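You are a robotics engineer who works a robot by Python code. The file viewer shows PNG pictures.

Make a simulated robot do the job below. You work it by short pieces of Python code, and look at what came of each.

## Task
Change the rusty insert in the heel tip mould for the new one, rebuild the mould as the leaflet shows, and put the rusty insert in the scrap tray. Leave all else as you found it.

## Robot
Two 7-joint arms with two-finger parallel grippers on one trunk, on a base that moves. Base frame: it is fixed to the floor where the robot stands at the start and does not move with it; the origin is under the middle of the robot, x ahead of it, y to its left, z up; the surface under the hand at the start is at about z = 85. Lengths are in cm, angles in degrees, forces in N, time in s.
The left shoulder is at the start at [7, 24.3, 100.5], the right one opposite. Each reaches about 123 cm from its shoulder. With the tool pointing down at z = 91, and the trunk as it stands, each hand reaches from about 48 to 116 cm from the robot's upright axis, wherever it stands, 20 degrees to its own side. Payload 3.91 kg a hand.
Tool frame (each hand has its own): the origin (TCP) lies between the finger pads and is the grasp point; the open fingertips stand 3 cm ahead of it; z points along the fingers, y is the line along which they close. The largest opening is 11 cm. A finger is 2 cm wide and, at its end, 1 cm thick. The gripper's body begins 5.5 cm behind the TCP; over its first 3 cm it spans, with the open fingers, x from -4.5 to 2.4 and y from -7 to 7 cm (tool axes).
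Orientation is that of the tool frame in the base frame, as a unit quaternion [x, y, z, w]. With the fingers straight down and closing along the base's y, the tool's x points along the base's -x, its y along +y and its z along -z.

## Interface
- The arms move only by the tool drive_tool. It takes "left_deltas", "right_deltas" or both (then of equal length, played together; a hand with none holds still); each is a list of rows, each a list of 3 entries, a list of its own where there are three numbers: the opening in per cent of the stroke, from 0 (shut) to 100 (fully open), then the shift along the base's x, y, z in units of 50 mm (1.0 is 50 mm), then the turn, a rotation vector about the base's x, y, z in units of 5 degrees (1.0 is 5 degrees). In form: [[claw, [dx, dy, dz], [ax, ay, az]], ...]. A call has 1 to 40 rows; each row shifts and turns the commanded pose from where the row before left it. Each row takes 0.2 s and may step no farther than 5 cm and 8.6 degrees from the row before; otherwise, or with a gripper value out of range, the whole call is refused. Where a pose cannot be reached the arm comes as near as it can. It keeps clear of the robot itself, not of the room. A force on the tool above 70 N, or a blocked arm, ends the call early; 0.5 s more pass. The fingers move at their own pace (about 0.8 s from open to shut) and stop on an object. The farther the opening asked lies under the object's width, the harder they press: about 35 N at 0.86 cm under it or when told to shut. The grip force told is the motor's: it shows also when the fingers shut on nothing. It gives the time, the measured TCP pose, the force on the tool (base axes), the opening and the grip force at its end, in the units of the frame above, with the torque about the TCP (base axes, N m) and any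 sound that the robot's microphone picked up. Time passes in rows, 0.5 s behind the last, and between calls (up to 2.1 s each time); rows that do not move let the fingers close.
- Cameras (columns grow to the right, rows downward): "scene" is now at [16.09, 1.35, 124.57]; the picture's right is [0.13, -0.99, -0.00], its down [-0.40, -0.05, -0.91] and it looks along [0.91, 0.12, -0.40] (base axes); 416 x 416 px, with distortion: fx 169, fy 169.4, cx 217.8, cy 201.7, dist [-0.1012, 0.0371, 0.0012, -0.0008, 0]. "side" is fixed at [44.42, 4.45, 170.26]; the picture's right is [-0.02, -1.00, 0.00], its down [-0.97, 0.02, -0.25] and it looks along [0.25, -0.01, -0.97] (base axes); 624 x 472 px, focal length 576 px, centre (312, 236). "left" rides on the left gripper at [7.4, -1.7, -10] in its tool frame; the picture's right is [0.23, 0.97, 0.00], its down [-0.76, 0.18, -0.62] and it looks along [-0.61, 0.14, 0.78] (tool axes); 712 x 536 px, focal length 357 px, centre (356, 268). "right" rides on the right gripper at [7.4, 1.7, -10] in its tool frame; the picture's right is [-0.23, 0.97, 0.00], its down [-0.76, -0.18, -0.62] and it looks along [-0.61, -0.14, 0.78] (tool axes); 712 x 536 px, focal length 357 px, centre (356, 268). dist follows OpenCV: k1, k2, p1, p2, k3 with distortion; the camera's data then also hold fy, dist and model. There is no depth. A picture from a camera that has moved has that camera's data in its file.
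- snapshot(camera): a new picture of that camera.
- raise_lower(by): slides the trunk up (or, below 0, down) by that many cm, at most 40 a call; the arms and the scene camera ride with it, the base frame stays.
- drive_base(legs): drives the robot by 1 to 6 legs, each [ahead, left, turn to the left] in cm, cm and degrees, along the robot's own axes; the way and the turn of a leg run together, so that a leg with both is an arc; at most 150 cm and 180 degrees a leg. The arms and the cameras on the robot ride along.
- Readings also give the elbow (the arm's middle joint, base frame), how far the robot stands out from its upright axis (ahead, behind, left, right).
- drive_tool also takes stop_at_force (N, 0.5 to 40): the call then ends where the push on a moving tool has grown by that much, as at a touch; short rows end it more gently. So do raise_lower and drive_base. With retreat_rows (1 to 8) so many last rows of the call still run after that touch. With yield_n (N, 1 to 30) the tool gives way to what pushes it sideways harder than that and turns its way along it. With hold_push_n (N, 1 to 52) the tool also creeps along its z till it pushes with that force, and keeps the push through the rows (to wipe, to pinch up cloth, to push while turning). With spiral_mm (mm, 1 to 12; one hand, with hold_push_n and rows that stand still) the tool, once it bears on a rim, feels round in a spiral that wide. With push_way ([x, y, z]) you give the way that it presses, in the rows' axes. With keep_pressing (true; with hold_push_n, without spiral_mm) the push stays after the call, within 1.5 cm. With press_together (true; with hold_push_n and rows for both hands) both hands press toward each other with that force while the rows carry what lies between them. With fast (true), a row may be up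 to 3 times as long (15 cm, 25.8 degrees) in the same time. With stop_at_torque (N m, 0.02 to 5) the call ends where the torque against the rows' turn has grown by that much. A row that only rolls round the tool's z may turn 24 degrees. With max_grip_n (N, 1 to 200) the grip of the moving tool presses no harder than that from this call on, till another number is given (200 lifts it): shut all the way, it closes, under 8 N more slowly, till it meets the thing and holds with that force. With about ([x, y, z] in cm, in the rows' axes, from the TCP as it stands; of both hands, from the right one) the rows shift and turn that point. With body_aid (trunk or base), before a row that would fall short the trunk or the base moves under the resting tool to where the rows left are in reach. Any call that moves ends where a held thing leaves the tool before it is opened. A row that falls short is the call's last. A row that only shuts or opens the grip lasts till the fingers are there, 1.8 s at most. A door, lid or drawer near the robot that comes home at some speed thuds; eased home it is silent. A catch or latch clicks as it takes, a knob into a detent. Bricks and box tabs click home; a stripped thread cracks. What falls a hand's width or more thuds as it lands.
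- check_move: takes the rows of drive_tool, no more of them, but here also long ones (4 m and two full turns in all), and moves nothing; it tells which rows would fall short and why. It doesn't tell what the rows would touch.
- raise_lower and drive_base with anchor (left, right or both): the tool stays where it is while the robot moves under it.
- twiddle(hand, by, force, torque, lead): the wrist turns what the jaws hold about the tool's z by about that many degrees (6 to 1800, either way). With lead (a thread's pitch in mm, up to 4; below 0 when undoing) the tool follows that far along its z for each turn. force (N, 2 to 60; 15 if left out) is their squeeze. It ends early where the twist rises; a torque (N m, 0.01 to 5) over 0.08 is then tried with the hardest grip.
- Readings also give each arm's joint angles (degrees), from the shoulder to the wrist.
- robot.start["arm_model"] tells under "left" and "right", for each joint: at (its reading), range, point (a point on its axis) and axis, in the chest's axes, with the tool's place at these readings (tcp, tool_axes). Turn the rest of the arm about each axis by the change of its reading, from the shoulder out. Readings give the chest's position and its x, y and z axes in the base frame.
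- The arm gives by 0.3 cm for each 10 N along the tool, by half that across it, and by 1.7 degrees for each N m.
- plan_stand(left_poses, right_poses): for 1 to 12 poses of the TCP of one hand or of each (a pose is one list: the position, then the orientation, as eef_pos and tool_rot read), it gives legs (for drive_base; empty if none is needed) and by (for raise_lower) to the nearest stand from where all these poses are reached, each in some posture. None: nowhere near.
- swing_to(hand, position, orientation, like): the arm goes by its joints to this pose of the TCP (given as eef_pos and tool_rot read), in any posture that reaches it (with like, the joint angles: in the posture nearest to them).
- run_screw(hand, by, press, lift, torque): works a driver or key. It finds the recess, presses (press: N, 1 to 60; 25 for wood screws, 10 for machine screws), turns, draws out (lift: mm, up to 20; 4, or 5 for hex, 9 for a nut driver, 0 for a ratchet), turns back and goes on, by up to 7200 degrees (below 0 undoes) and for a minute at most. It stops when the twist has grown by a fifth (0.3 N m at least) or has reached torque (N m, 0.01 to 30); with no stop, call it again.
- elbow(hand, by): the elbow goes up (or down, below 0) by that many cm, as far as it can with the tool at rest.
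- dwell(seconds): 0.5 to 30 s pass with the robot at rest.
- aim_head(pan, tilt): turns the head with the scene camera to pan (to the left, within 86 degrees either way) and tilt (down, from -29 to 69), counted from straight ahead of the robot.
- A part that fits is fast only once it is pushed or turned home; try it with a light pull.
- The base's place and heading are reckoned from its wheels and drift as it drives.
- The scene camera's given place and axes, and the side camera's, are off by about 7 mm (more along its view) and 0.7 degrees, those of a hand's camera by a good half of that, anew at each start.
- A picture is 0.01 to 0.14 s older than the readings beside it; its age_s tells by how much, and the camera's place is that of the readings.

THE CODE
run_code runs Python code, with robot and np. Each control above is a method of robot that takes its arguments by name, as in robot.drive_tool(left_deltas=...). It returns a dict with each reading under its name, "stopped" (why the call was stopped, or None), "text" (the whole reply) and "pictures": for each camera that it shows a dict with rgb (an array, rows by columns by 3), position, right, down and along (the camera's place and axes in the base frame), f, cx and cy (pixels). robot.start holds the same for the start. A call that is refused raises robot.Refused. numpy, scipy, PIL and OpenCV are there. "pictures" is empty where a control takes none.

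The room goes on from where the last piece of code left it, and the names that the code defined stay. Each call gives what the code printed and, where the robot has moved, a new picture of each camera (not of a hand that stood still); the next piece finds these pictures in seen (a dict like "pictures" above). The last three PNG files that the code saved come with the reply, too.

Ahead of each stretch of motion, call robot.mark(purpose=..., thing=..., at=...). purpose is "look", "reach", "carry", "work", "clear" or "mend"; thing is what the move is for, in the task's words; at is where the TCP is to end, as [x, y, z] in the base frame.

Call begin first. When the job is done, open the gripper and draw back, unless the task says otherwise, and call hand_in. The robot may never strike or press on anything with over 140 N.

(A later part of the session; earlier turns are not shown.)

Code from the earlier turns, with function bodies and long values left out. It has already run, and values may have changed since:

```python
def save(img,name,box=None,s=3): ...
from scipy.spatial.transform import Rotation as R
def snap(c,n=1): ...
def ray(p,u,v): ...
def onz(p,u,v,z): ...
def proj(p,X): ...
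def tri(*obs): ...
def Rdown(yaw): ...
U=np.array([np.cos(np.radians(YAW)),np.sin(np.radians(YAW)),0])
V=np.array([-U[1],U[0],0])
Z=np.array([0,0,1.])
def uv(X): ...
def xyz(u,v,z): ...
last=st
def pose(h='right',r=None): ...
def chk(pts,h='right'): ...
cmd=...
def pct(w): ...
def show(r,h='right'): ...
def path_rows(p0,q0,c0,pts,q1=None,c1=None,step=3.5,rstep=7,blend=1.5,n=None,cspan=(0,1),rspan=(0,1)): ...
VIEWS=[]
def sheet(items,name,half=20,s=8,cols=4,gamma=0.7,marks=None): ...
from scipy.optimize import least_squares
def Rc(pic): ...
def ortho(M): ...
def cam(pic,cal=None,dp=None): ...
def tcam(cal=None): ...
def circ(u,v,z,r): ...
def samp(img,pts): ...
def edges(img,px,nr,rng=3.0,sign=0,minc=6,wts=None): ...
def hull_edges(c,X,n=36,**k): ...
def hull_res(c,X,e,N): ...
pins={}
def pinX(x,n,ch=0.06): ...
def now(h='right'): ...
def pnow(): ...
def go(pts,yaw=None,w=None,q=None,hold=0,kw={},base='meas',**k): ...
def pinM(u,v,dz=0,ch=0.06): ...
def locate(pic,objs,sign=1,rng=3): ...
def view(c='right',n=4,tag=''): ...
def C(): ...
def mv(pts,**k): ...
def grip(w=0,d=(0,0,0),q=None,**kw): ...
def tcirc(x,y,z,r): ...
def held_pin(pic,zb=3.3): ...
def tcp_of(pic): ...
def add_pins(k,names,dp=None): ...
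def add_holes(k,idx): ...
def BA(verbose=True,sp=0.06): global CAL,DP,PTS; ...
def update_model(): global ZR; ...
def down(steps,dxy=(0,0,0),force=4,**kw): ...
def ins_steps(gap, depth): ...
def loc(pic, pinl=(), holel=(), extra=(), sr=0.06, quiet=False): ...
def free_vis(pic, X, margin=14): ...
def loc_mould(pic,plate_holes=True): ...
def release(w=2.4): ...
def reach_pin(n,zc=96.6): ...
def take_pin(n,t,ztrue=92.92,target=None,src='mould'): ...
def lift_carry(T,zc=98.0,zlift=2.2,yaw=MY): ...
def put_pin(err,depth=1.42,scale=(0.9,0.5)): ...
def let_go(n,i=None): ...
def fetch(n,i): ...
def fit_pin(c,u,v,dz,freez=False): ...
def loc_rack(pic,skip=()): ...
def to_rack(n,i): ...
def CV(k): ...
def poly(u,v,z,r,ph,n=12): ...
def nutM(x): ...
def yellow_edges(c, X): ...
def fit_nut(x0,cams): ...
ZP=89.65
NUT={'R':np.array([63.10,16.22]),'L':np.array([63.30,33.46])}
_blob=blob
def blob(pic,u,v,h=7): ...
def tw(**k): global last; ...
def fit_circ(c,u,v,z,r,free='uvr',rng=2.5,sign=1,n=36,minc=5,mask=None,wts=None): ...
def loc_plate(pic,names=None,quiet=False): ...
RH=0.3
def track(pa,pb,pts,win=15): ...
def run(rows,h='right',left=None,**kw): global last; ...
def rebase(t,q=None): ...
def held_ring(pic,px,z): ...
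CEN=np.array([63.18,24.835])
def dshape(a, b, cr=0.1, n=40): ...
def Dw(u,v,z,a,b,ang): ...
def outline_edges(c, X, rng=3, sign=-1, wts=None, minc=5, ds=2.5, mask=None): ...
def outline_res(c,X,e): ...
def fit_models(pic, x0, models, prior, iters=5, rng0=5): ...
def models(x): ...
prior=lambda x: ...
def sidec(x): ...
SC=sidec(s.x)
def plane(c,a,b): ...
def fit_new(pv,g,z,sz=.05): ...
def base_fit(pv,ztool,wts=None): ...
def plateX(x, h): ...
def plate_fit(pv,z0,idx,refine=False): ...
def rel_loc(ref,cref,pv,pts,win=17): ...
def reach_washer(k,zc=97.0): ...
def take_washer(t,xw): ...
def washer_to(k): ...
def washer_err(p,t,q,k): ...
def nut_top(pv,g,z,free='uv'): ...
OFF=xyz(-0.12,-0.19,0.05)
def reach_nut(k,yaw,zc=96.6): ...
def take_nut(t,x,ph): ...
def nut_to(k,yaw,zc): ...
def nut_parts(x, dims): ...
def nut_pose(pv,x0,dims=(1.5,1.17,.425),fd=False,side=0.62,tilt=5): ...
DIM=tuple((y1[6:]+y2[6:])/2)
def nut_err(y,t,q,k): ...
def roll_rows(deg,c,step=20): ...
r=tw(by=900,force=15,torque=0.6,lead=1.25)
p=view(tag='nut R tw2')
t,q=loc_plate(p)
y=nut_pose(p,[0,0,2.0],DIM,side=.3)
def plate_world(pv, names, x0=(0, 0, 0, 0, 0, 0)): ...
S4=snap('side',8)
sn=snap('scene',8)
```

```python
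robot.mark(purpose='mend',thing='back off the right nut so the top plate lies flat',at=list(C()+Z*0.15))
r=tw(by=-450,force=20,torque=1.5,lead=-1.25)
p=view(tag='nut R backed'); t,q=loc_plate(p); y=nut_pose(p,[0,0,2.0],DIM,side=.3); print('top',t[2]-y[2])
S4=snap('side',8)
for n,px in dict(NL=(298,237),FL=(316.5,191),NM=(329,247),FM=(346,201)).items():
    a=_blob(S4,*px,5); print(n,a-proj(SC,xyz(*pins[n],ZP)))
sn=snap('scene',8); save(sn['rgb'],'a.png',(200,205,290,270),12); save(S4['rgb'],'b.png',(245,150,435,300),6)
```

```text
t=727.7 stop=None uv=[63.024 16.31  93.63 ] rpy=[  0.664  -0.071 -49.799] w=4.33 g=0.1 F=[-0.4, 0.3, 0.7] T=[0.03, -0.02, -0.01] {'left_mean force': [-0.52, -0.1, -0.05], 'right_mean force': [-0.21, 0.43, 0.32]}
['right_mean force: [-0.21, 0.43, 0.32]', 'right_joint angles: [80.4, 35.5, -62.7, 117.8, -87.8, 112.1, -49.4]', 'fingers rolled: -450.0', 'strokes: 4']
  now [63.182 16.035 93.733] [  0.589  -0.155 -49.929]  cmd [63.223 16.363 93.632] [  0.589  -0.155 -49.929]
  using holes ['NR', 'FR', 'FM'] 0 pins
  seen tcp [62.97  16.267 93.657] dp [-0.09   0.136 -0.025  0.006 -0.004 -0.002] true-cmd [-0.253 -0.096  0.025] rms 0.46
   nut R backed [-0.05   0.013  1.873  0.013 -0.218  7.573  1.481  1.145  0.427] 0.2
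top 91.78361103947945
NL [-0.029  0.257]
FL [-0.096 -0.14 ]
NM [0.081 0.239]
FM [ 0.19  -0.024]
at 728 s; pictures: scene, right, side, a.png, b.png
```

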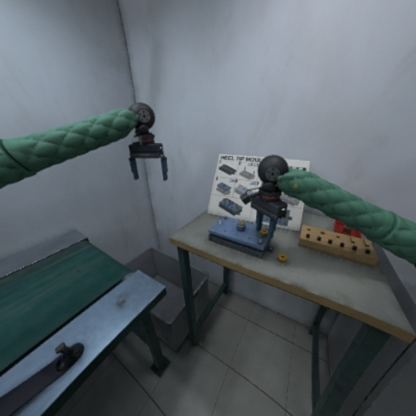

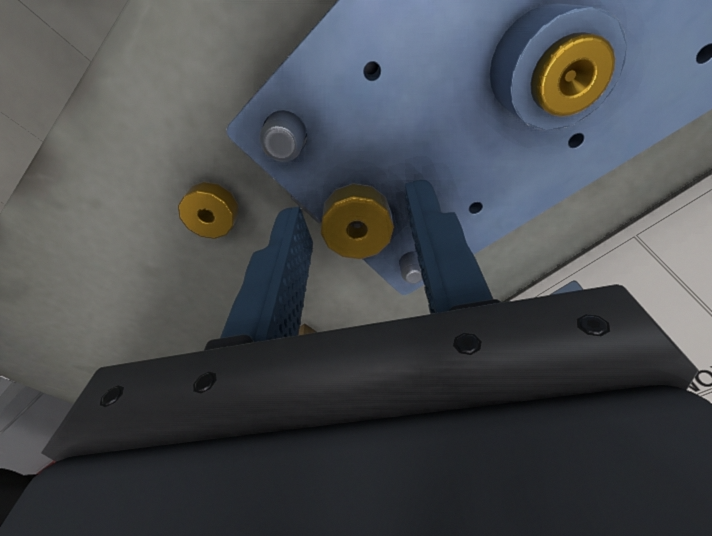

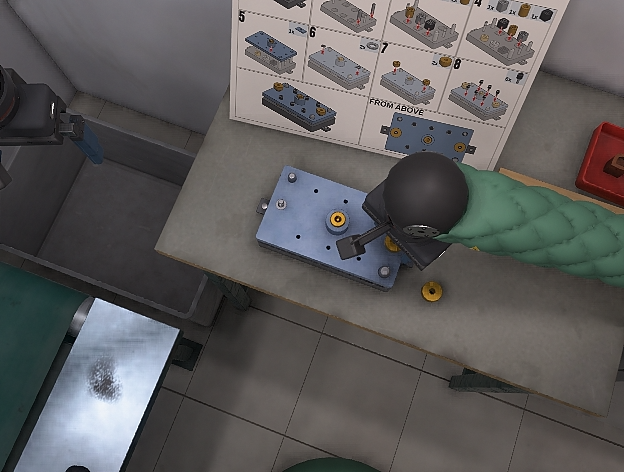

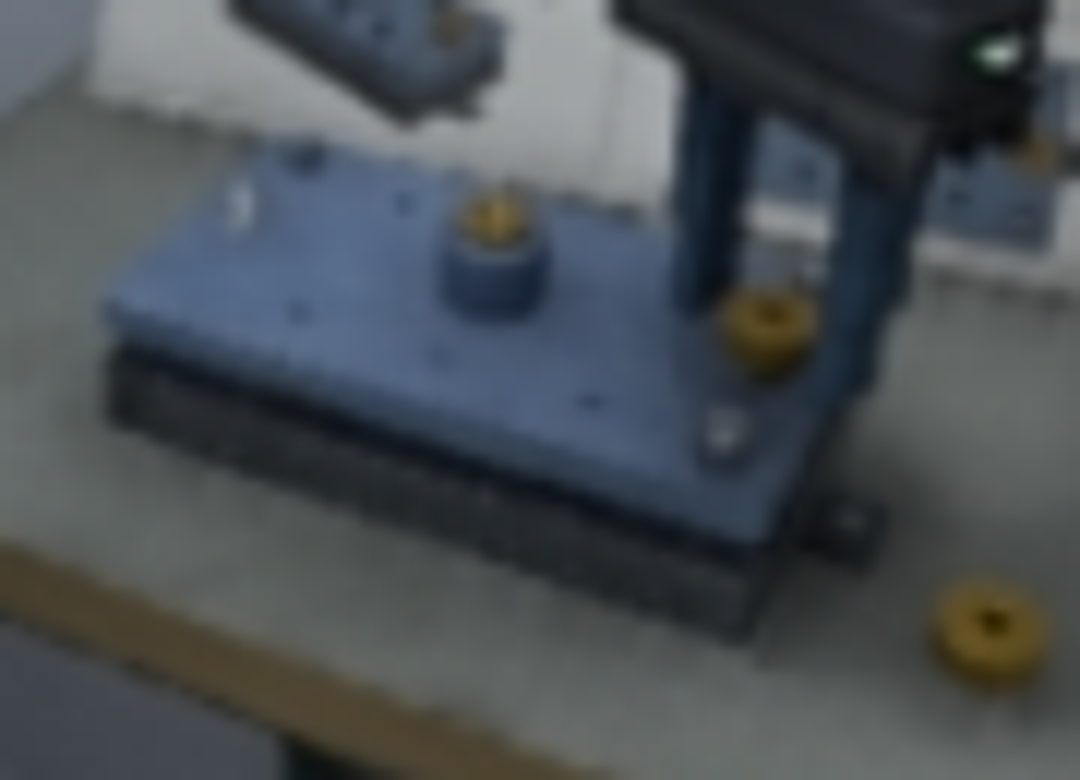

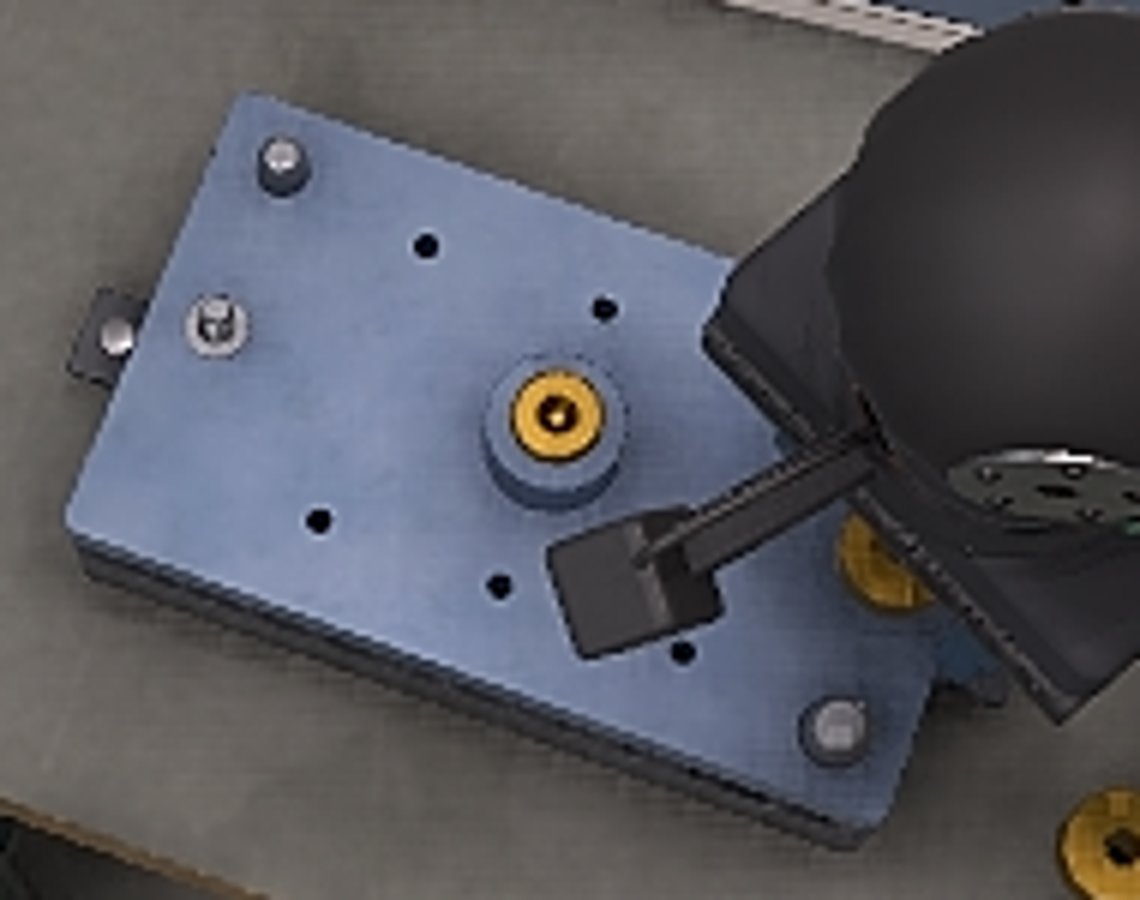

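```python
tag={pv['tag']:k for k,pv in enumerate(VIEWS)}
def nut_height(pv,k,z0):
    # height of the nut's top over the plate, from its size, bore and the known stud axis
    loc_plate(pv,quiet=True); c=cam(pv,None,pv['dp']); t,q=pv['true']
    y=nut_pose(pv,[0,0,t[2]-z0],DIM,side=.3,tilt=.3); X=t+q.apply(y[:3])
    print('     top',uv(X),'off axis',uv(X)[:2]-NUT[k]); return X
for tg,z0 in[('over nutR',91.69),('at nutR',91.69),('nutR 1 turn',91.81),('nut R back',92.2),('nut R backed',91.75)]: nut_height(VIEWS[tag[tg]],'R',z0)
sheet([(VIEWS[tag[tg]],357,226,tg) for tg in('at nutR','nutR 1 turn','nut R backed')],'a.png',half=16,s=14,gamma=.5)
```

```text
over nutR [-0.038  0.065  3.305 -0.028 -0.272 29.518  1.482  1.145  0.425] 0.18
     top [63.027 16.256 91.804] off axis [-0.053  0.036]
   at nutR [ 0.042 -0.044  1.821 -0.338 -0.089 14.363  1.482  1.145  0.426] 0.19
     top [63.035 16.266 91.782] off axis [-0.045  0.046]
   nutR 1 turn [ 0.058  0.024  2.024 -0.145 -0.149  8.829  1.482  1.145  0.425] 0.21
     top [63.028 16.252 91.924] off axis [-0.052  0.032]
   nut R back [ 0.032  0.058  1.978 -0.049 -0.026  7.218  1.481  1.145  0.427] 0.16
     top [63.052 16.206 92.23 ] off axis [-0.028 -0.014]
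   nut R backed [-0.05   0.013  1.872  0.011 -0.132  7.621  1.481  1.145  0.427] 0.2
     top [63.034 16.269 91.785] off axis [-0.046  0.049]
at 728 s; pictures: a.png
```

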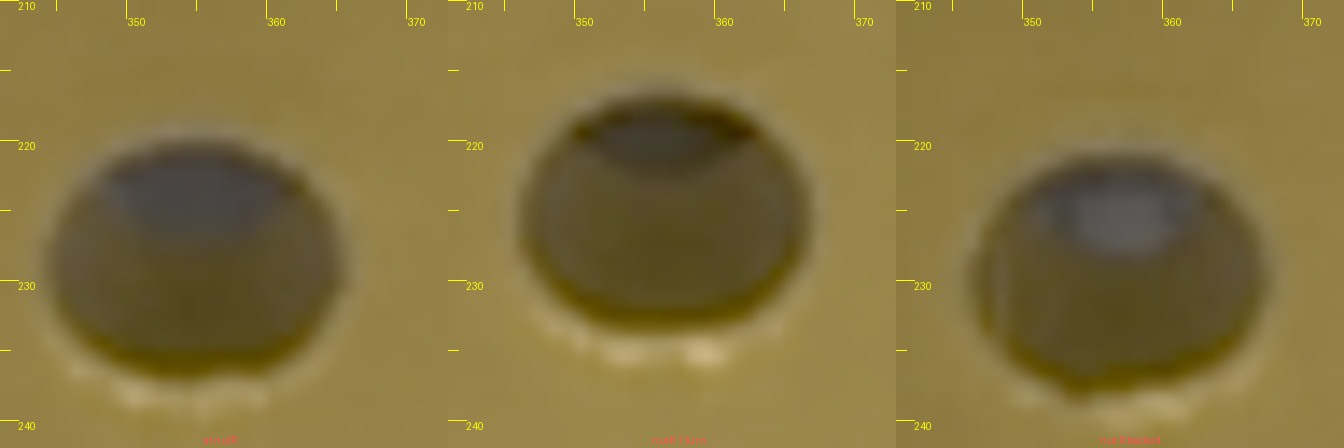

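```python
rebase(tcp_of(p)[0]+p['dp'][:3]*0.5)
p,t,xn_,ph=reach_nut('L',-21.4,96.3)
y=nut_pose(p,[0,0,3.3],DIM,side=.3,tilt=.3); q=tcp_of(p)[1]
d=q.apply(y[:3])+Z*2.1; d[:2]*=0.8; print(uv(d)); assert np.linalg.norm(d[:2])<0.3
cc=cmd['right'][2]
r=run([[cc,list(d*f/5),[0,0,0]] for f in(.6,.4)]+[[0,[0,0,0],[0,0,0]]],max_grip_n=25)
assert 2.6<r['right_width']<3.0
def nut_to(k,yaw,zc):
    robot.mark(purpose='carry',thing='nut onto its stud',at=list(xyz(*NUT[k],94.3)))
    T=xyz(*NUT[k],95.8)-xyz(-0.09,-0.2,0.03); c_=C()
    r=mv([[c_[0],c_[1],zc],[T[0],T[1],zc],T],blend=1.3,step=3.0,yaw=yaw,rspan=(0.15,0.9))
    p=view(tag='nut over '+k); t,q=loc_plate(p); return p,t,q
p,t,q=nut_to('L',40,97.9)
y=nut_pose(p,[0,0,2.05],DIM); e,b=nut_err(y,t,q,'L'); c=cam(p,None,p['dp'])
sheet([(p,356,208,0)],'a.png',half=56,s=8,marks=[np.r_[proj(c,circ(*NUT['L'],ZP+.15,.8)[::3]),proj(tcam(),np.concatenate(nut_parts(y[:6],y[6:])))]])
```

```text
t=729.5 stop=None uv=[59.2    8.636 90.16 ] rpy=[  0.204   0.155 -21.563] w=4.26 g=0.1 F=[-0.4, 0.6, -0.2] T=[0.01, 0.02, 0.01] 
  now [59.188  8.608 90.097] [  0.269   0.121 -21.601]  cmd [59.29  8.81 90.07] [  0.    0.  -21.4]
  nut bore [59.371  8.563 86.72   0.425] 0.15 knob [59.381  8.561  1.502 21.881] 0.09
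[59.194  8.622 90.128]
   over parked L [-0.09  -0.053  3.229  0.36  -0.308  7.95   1.482  1.145  0.426] 0.26
[ 0.067 -0.03  -1.129]
t=731.7 stop=None uv=[59.201  8.69  89.01 ] rpy=[ -0.177   0.317 -21.451] w=2.75 g=21.2 F=[-0.2, 0.8, 0.6] T=[0.03, 0.01, -0.01] 
t=735.6 stop=None uv=[62.969 33.442 95.82 ] rpy=[ 0.155  0.431 39.624] w=2.75 g=21.7 F=[0.3, 0.1, -0.6] T=[0.0, -0.01, 0.0] 
  now [62.981 33.455 95.879] [ 0.1    0.294 39.787]  cmd [63.36  33.625 95.77 ] [ 0.  0. 40.]
  using holes ['NL', 'FL', 'FM'] 0 pins
  seen tcp [63.12  33.435 95.833] dp [ 0.13  -0.065 -0.017  0.004 -0.001 -0.047] true-cmd [-0.24  -0.19   0.063] rms 0.39
   nut over L [-0.091 -0.006  2.278 -0.478  0.157  7.326  1.481  1.145  0.428] 0.18
  nut bottom [63.136 33.499 91.684] err [ 0.134 -0.074  0.   ]
at 736 s; pictures: scene, right, side, a.png
```

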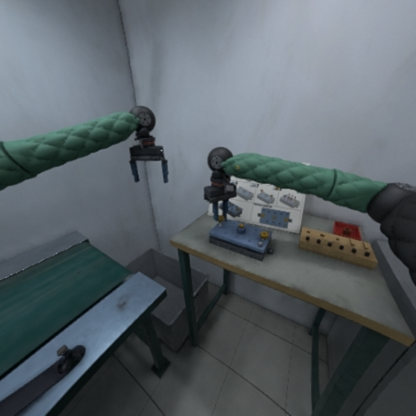

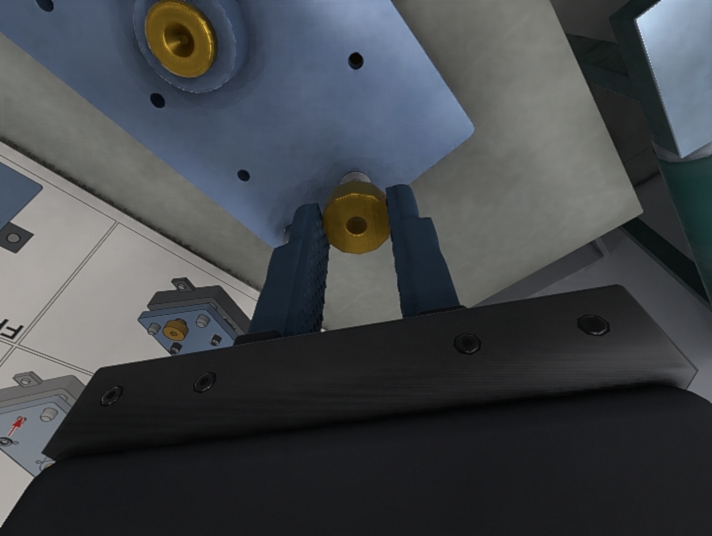

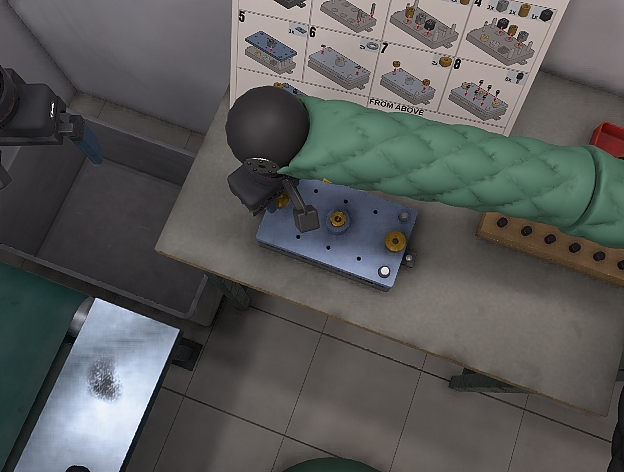

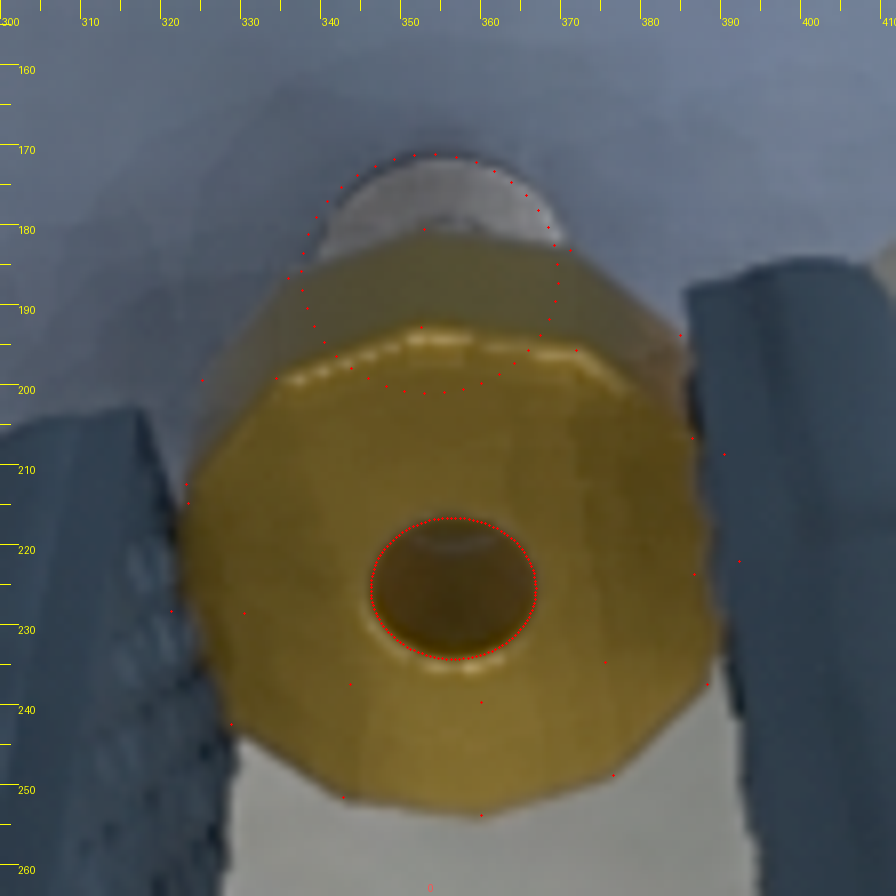

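```python
r=down([0.3]+[0.12]*4+[0.2,0.15]+[0.06]*7,dxy=xyz(0.10,-0.05,0),force=4.5)
p=view(tag='nut on L'); t,q=loc_plate(p); y=nut_pose(p,[0,0,2.28],DIM); e,b=nut_err(y,t,q,'L'); print('top',t[2]-y[2])
```

```text
t=739.1 stop=stopped in row 14 (right hand): the force on the tool changed by as much as was asked; the commanded pose now lies on the row's line, as far along as the tool got uv=[63.194 33.39  94.55 ] rpy=[ 0.263  0.392 39.625] w=2.75 g=21.3 F=[-0.4, 1.6, -0.8] T=[0.03, 0.03, 0.01] 
  now [63.163 33.432 94.47 ] [ 0.225  0.412 39.606]  cmd [63.46  33.575 94.46 ] [ 0.  0. 40.]
  using holes ['NL', 'FL', 'FM'] 0 pins
  seen tcp [63.254 33.38  94.453] dp [ 0.059 -0.057 -0.057  0.002 -0.006  0.026] true-cmd [-0.206 -0.195 -0.007] rms 0.39
   nut on L [-0.065  0.002  2.258 -0.205 -0.189  7.021  1.481  1.145  0.427] 0.14
  nut bottom [63.252 33.428 90.325] err [ 0.018 -0.003  0.   ]
top 92.19568744449809
at 739 s; pictures: scene, right, side
```

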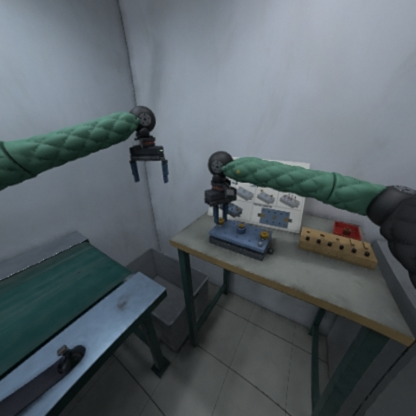

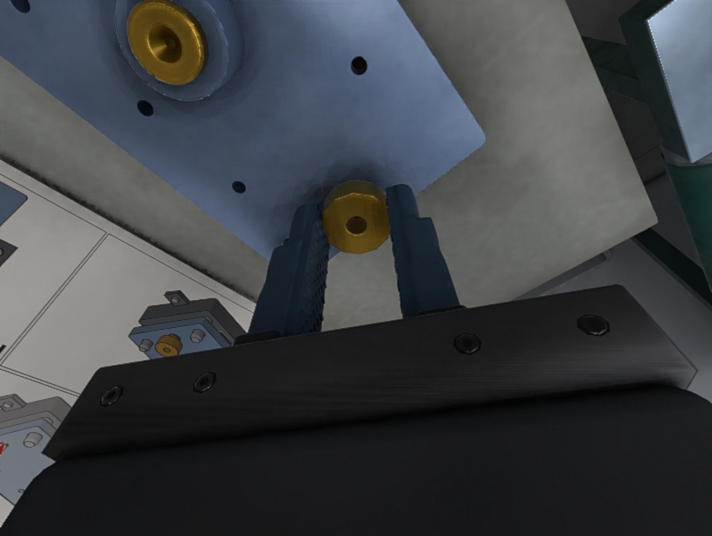

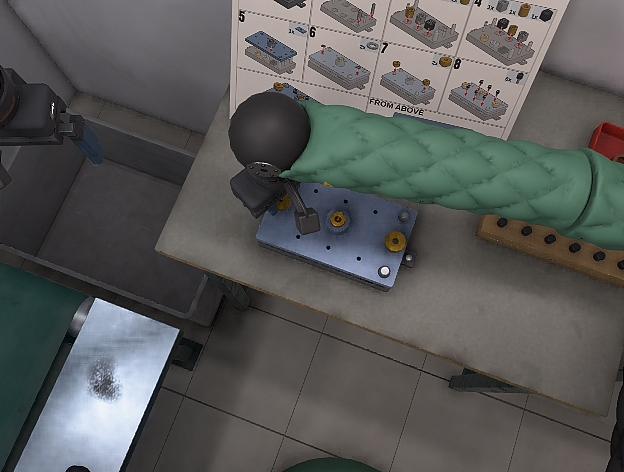

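```python
robot.mark(purpose='work',thing='screw on the left nut',at=list(xyz(*NUT['L'],93.9)))
r=run([[0,list(xyz(0.01,0.03,-0.1)/5),[0,0,0]]],max_grip_n=200)
r=tw(by=1800,force=15,torque=0.6,lead=1.25)
p=view(tag='nut L tw1'); print(r['right_joint angles'])
try: nut_height(p,'L',91.8)
except Exception as ex: print(ex)
```

```text
t=739.7 stop=None uv=[63.194 33.39  94.55 ] rpy=[ 0.157  0.431 39.986] w=2.73 g=33.9 F=[-4.3, 0.6, 1.2] T=[0.02, 0.05, 0.02] 
t=799.6 stop=None uv=[63.181 33.396 94.23 ] rpy=[-0.486 -0.325 89.839] w=4.24 g=0.1 F=[0.5, 0.1, -0.5] T=[0.01, -0.02, -0.02] {'left_mean force': [0.01, -0.15, 0.23], 'right_mean force': [0.02, -0.32, -0.32]}
['right_mean force: [0.02, -0.32, -0.32]', 'right_joint angles: [94.9, 21.2, -81.7, 101.5, -84.3, 98.3, 171.0]', 'fingers rolled: 1210.0', 'strokes: 7']
  now [63.038 33.359 94.165] [-0.418 -0.406 89.915]  cmd [63.229 33.567 94.148] [-0.418 -0.406 89.915]
[94.9, 21.2, -81.7, 101.5, -84.3, 98.3, 171.0]
   nut L tw1 [-0.083  0.028  2.365  0.401 -0.658  7.729  1.481  1.145  0.45 ] 0.59
     top [63.252 33.446 91.7  ] off axis [-0.018  0.021]
at 800 s; pictures: scene, right, side
```

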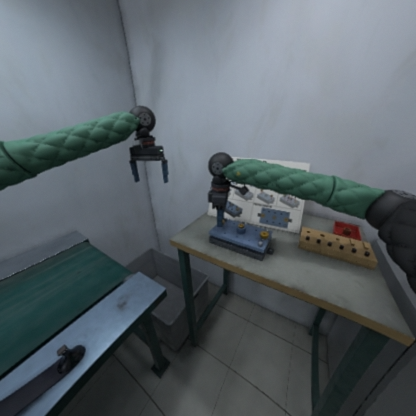

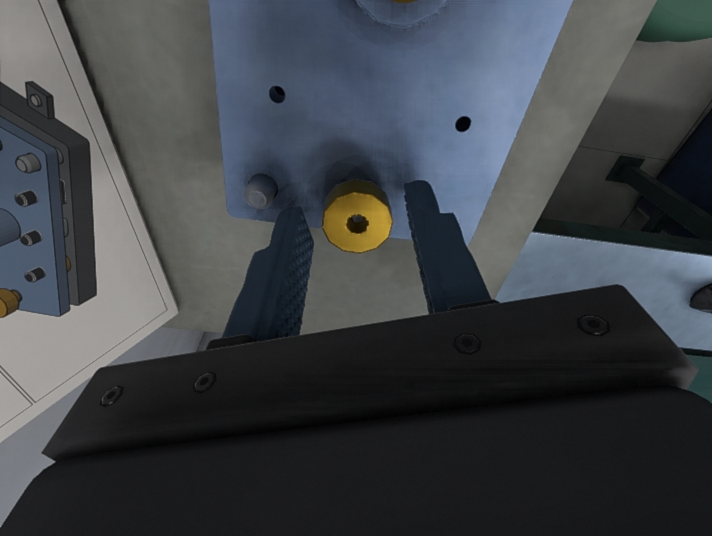

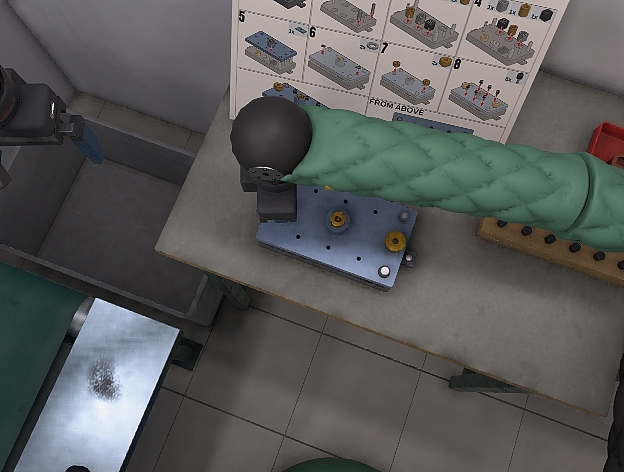

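```python
r=tw(by=720,force=15,torque=0.6,lead=1.25)
p=view(tag='nut L tw2'); print(r['right_joint angles'])
try: nut_height(p,'L',91.7)
except Exception as ex: print(ex)
S4=snap('side',8)
for n,px in dict(NL=(298,237),NM=(328.5,248),NR=(359,259),FR=(375.5,212)).items():
    a=_blob(S4,*px,5); print(n,a-proj(SC,xyz(*pins[n],ZP)))
save(p['rgb'],'a.png',(200,60,520,300),4)
```

```text
t=859.4 stop=it turns too hard, or the strokes slip, at about 0.41 N m uv=[63.175 33.329 94.03 ] rpy=[  0.083  -0.079 -93.324] w=4.3 g=0.0 F=[0.7, 0.0, -0.2] T=[-0.02, -0.02, -0.03] {'left_mean force': [-0.06, -0.07, -0.2], 'right_mean force': [-0.11, 0.34, 0.17]}
['right_mean force: [-0.11, 0.34, 0.17]', 'right_joint angles: [90.0, 20.3, -76.0, 101.3, -87.8, 103.6, -5.5]', 'fingers rolled: 532.0', 'strokes: 7', 'stopped: it turns too hard, or the strokes slip, at about 0.41 N m']
  now [63.256 33.203 93.92 ] [  0.06   -0.093 -93.339]  cmd [63.335 33.456 93.925] [  0.06   -0.093 -93.339]
[90.0, 20.3, -76.0, 101.3, -87.8, 103.6, -5.5]
   nut L tw2 [ 0.123 -0.029  2.217 -0.288 -0.704  0.438  1.481  1.145  0.433] 0.4
     top [63.153 33.371 91.758] off axis [-0.117 -0.054]
NL [-0.104  0.264]
NM [ 0.133 -0.321]
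NR [0.223 0.106]
FR [ 0.19  -0.216]
at 859 s; pictures: scene, right, side, a.png
```

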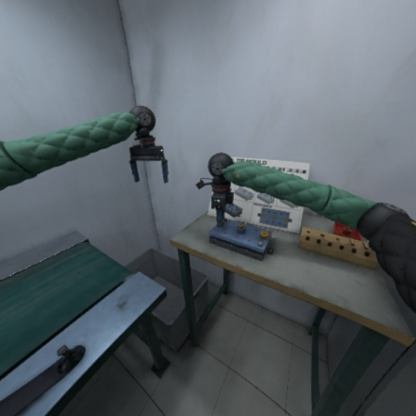

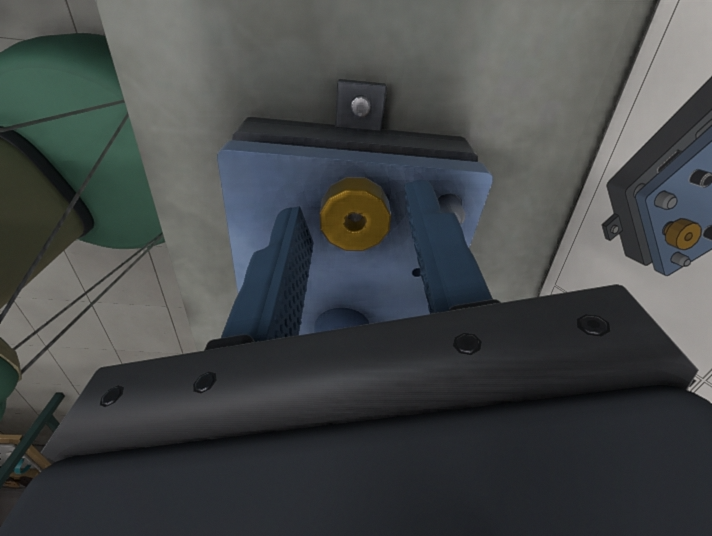

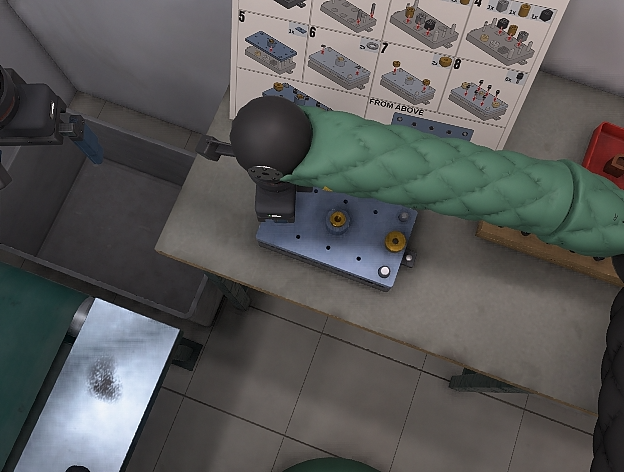

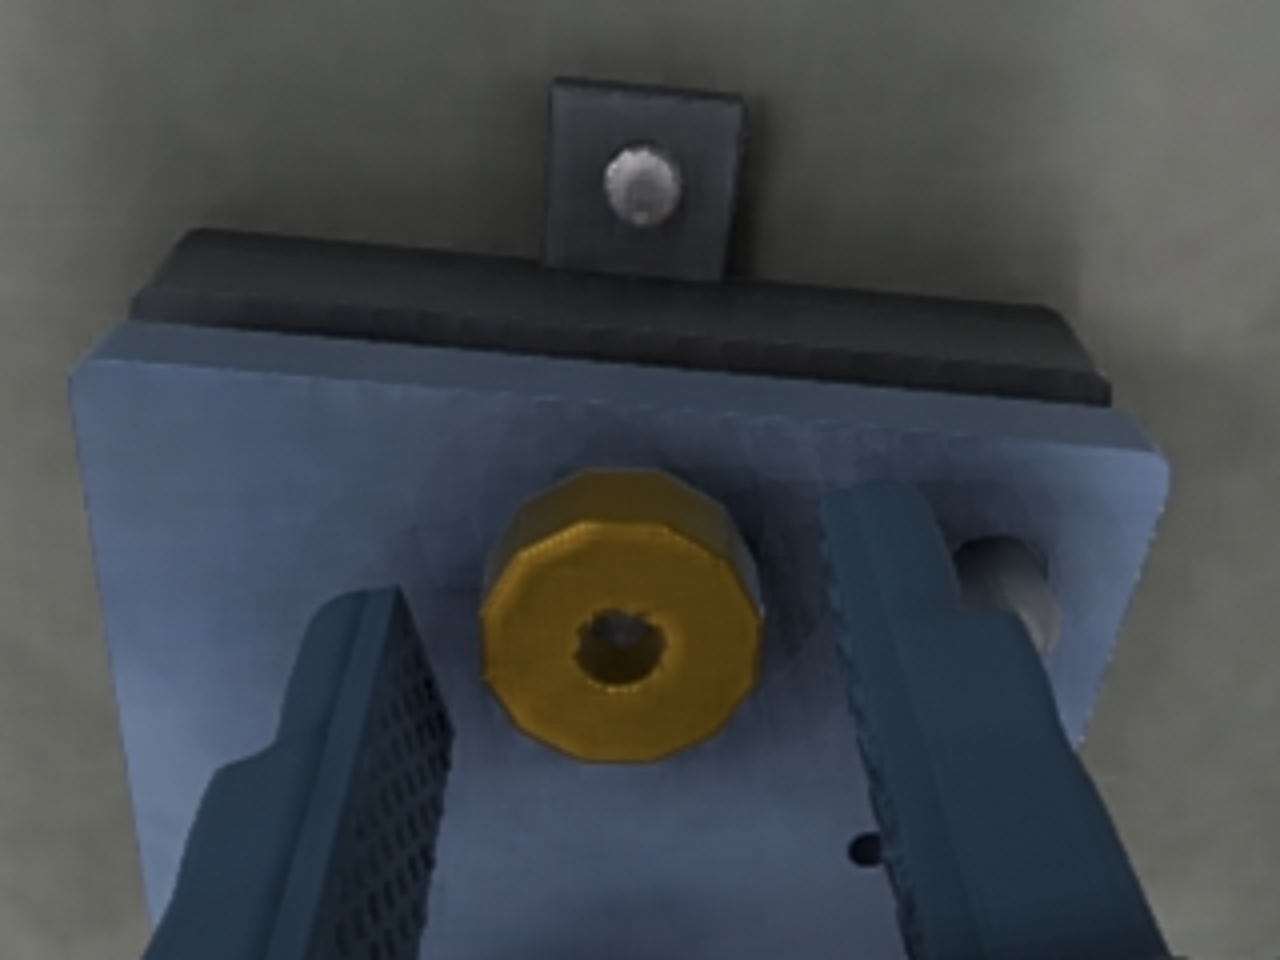

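```python
robot.mark(purpose='reach',thing='right nut of the mould',at=list(xyz(*NUT['R'],93.75)))
T=xyz(*NUT['R'],94.9)-OFF; c_=C()
r=mv([[c_[0],c_[1],96.5],[T[0],T[1],96.5],T],blend=1.3,yaw=-19.9,w=4.2,rspan=(0.15,0.9))
p=view(tag='over nutR 2'); t,q=loc_plate(p); nut_height(p,'R',91.7)
d=xyz(*NUT['R'],93.75)-t; d[:2]*=0.8; cc=cmd['right'][2]; assert np.linalg.norm(d[:2])<0.35
r=run([[cc,list(d*f/5),[0,0,0]] for f in(.6,.4)]+[[0,[0,0,0],[0,0,0]]],max_grip_n=200)
robot.mark(purpose='work',thing='tighten the right nut',at=list(C()))
ax=cmd['right'][1].apply([0,0,1])
r=run([[0,[0,0,0],list(ax*5/5)]]*30,stop_at_torque=0.45); pnow()
p=view(tag='nut R tight'); y=nut_pose(p,[0,0,2.0],DIM); save(p['rgb'],'a.png',(200,60,520,300),4)
```

```text
t=863.7 stop=None uv=[63.052 16.321 94.91 ] rpy=[  0.226   0.039 -19.81 ] w=4.21 g=0.0 F=[0.0, -1.4, 0.3] T=[0.0, -0.01, 0.0] 
  now [63.115 16.22  94.879] [  0.157   0.05  -19.815]  cmd [63.2  16.41 94.85] [  0.    0.  -19.9]
  using holes ['NR', 'NM', 'NL', 'FL', 'FM'] 0 pins
  seen tcp [63.031 16.313 94.927] dp [-0.033  0.059  0.033  0.019 -0.056  0.004] true-cmd [-0.169 -0.097  0.077] rms 0.51
   over nutR 2 [ 0.017 -0.08   3.073  0.114 -0.463  8.012  1.482  1.145  0.425] 0.21
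     top [63.016 16.244 91.854] off axis [-0.064  0.024]
t=865.1 stop=None uv=[63.131 16.256 93.8  ] rpy=[  0.093   0.133 -19.81 ] w=2.87 g=34.7 F=[-1.2, -1.7, 1.5] T=[-0.01, 0.0, -0.01] 
t=872.7 stop=None uv=[62.979 16.261 93.74 ] rpy=[   0.       0.    -169.673] w=2.79 g=35.1 F=[-0.6, 1.3, 0.6] T=[0.03, -0.03, 0.03] 
  now [62.979 16.103 93.732] [   0.106   -0.116 -169.769]  cmd [63.239 16.335 93.673] [   0.     0.  -169.9]
   nut R tight [-0.041  0.006  1.987  1.043 -0.118 14.819  1.481  1.145  0.429] 0.37
at 873 s; pictures: scene, right, side, a.png
```

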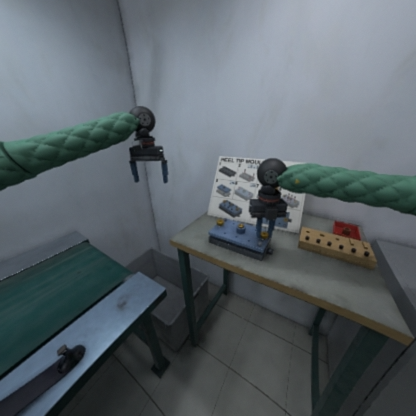

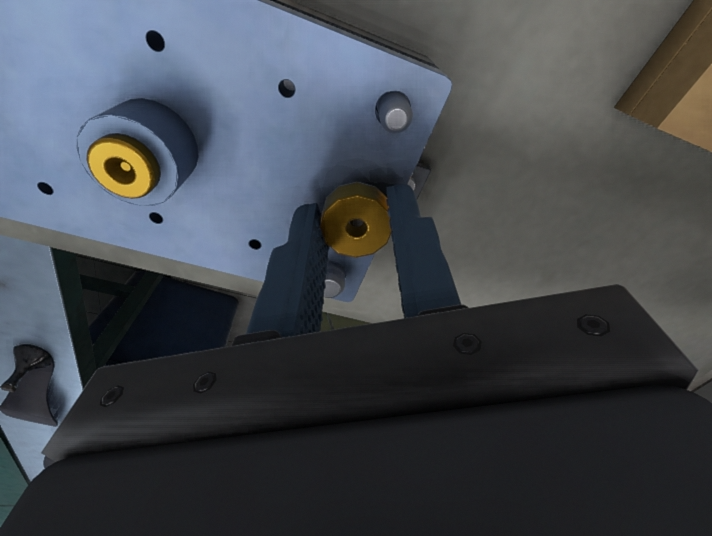

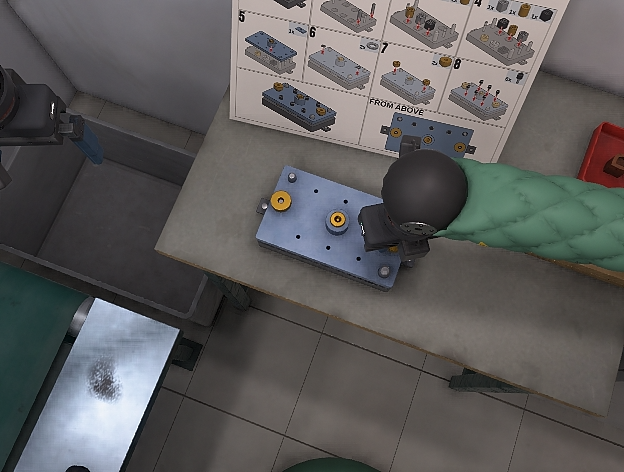

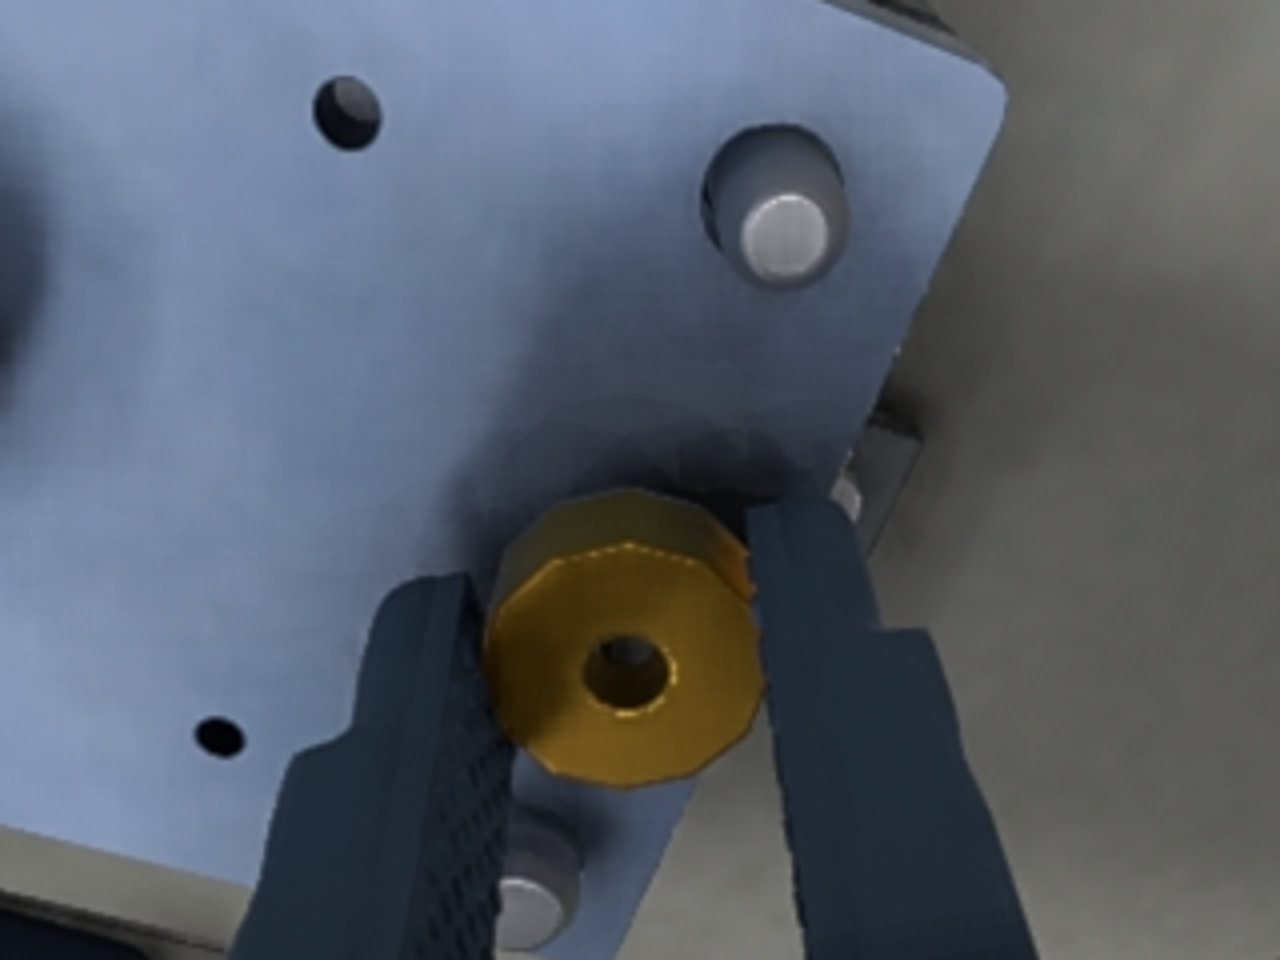

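```python
p=view(tag='R nut after 150')
pnow()
print(last['text'])
save(p['rgb'],'a.png',None,1)
s=snap('side',4)
save(s['rgb'],'b.png',None,2)
try:
    nut_height(p,'R',91.7)
except Exception as e: print('err',e)
```

```text
now [62.979 16.103 93.732] [   0.106   -0.116 -169.769]  cmd [63.239 16.335 93.673] [   0.     0.  -169.9]
time_s: 872.7
left_eef_pos: [72.35, 35.12, 108.82]
left_tool_rot: [0.001, 1.0, 0.001, -0.002]
left_wrist_force: [0.2, 0.7, 0.7]
left_ft_torque: [-0.02, 0.02, 0.01]
left_width: 11.01
left_grip_force: 0.1
left_joint angles: [112.5, 57.4, -88.6, 102.8, 106.5, -106.7, 48.0]
left_elbow: [36.67, 67.88, 113.41]
right_eef_pos: [64.57, -7.84, 93.74]
right_tool_rot: [0.996, 0.09, 0.0, 0.0]
right_wrist_force: [-0.6, 1.3, 0.6]
right_ft_torque: [0.03, -0.03, 0.03]
right_width: 2.79
right_grip_force: 35.1
right_joint angles: [101.3, 39.8, -88.6, 117.7, -78.7, 93.4, 68.0]
right_elbow: [49.97, -55.78, 109.24]
right joints allow a turn about the tool's z of: [130.0, -240.0]
trunk travel left (down, up): [-45.3, 48.7]
robot x, y, heading: [-0.05, 0.1, -0.2]
stands out: [78.7, 27.0, 76.5, 63.7]
chest position: [0.9, -0.0, 100.7]
chest axes: [[1.0, 0.0, -0.0091], [0.0, 1.0, -0.0016], [0.0091, 0.0016, 1.0]]
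head pan, tilt: [7.6, 23.3]
   R nut after 150 [-0.05  -0.001  2.002  0.686 -0.101 14.789  1.481  1.145  0.43 ] 0.39
     top [63.099 16.244 91.742] off axis [0.019 0.024]
at 873 s; pictures: a.png, b.png
```

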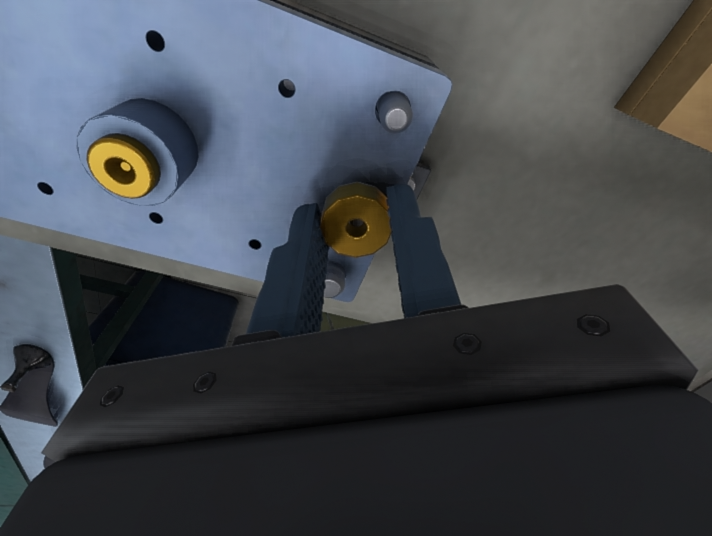

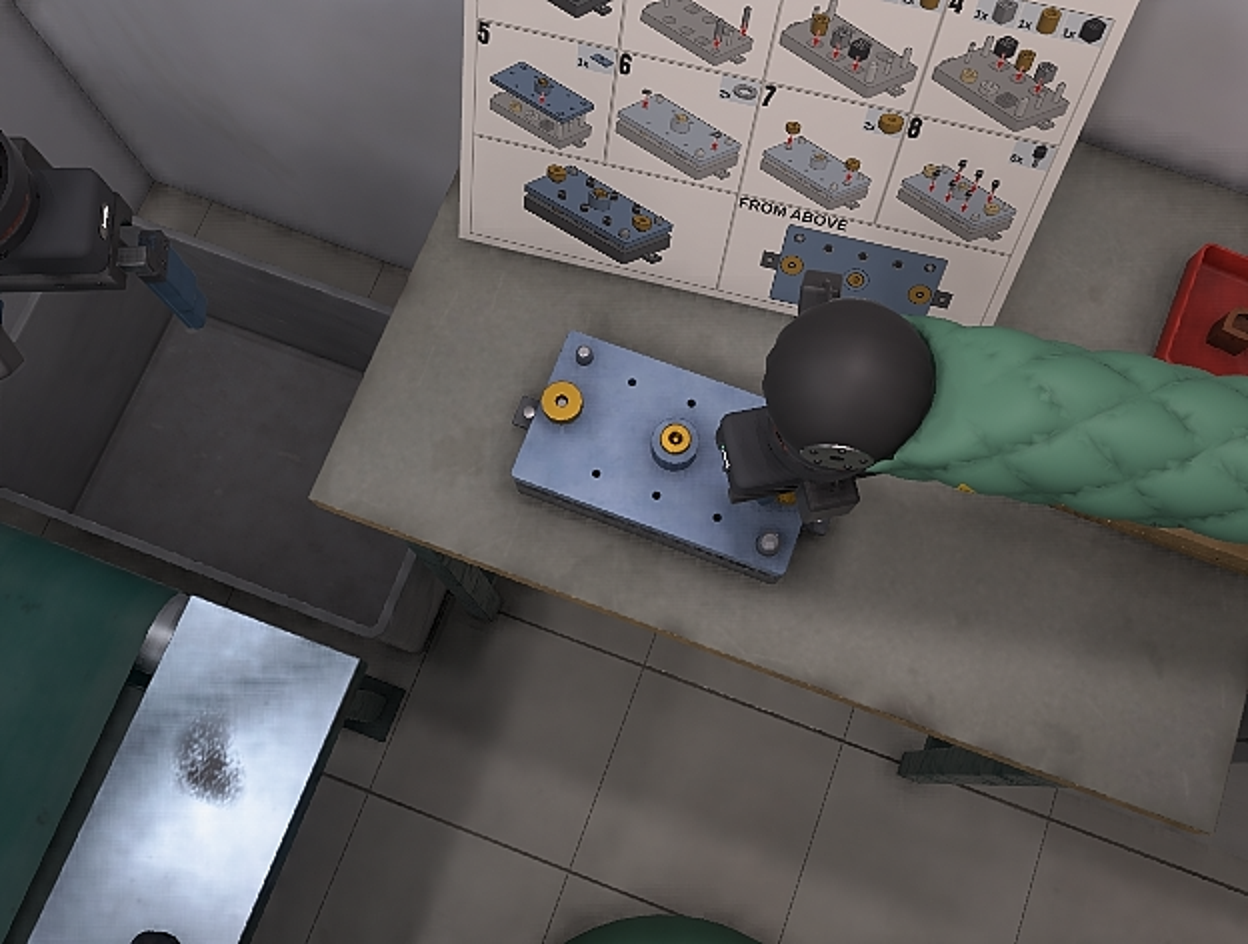

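```python
robot.mark(purpose='work',thing='right nut',at=list(C()))
r=tw(by=360,force=15,torque=0.35,lead=1.25)
print(r['right_joint angles'] if 'right_joint angles' in r else r['text'])
p=view(tag='R nut tight?')
nut_height(p,'R',91.7)
```

```text
t=879.8 stop=the force on the tool passed its limit at 108 N (the readings are from after the stop); the commanded pose is now the measured one uv=[63.065 16.316 92.81 ] rpy=[ 0.401  0.098 85.218] w=2.87 g=13.2 F=[-0.8, 1.5, 1.0] T=[0.03, -0.18, 0.08] 
['right_joint angles: [104.5, 39.8, -93.3, 117.8, -77.5, 90.1, 172.3]', 'stops so far: 1, the hardest at 108 N', 'stopped: the force on the tool passed its limit at 108 N (the readings are from after the stop); the commanded pose is now the measured one', 'fingers rolled: 63.0', 'strokes: 2']
  now [63.047 16.172 92.719] [ 0.402  0.076 85.383]  cmd [63.176 16.434 92.714] [ 0.402  0.076 85.383]
[104.5, 39.8, -93.3, 117.8, -77.5, 90.1, 172.3]
   R nut tight? [ 0.006  0.004  1.092  0.191 -1.33  29.586  1.481  1.145  0.443] 0.52
     top [63.047 16.234 91.672] off axis [-0.033  0.014]
at 880 s; hardest force stop 108 N; pictures: scene, right, side
```

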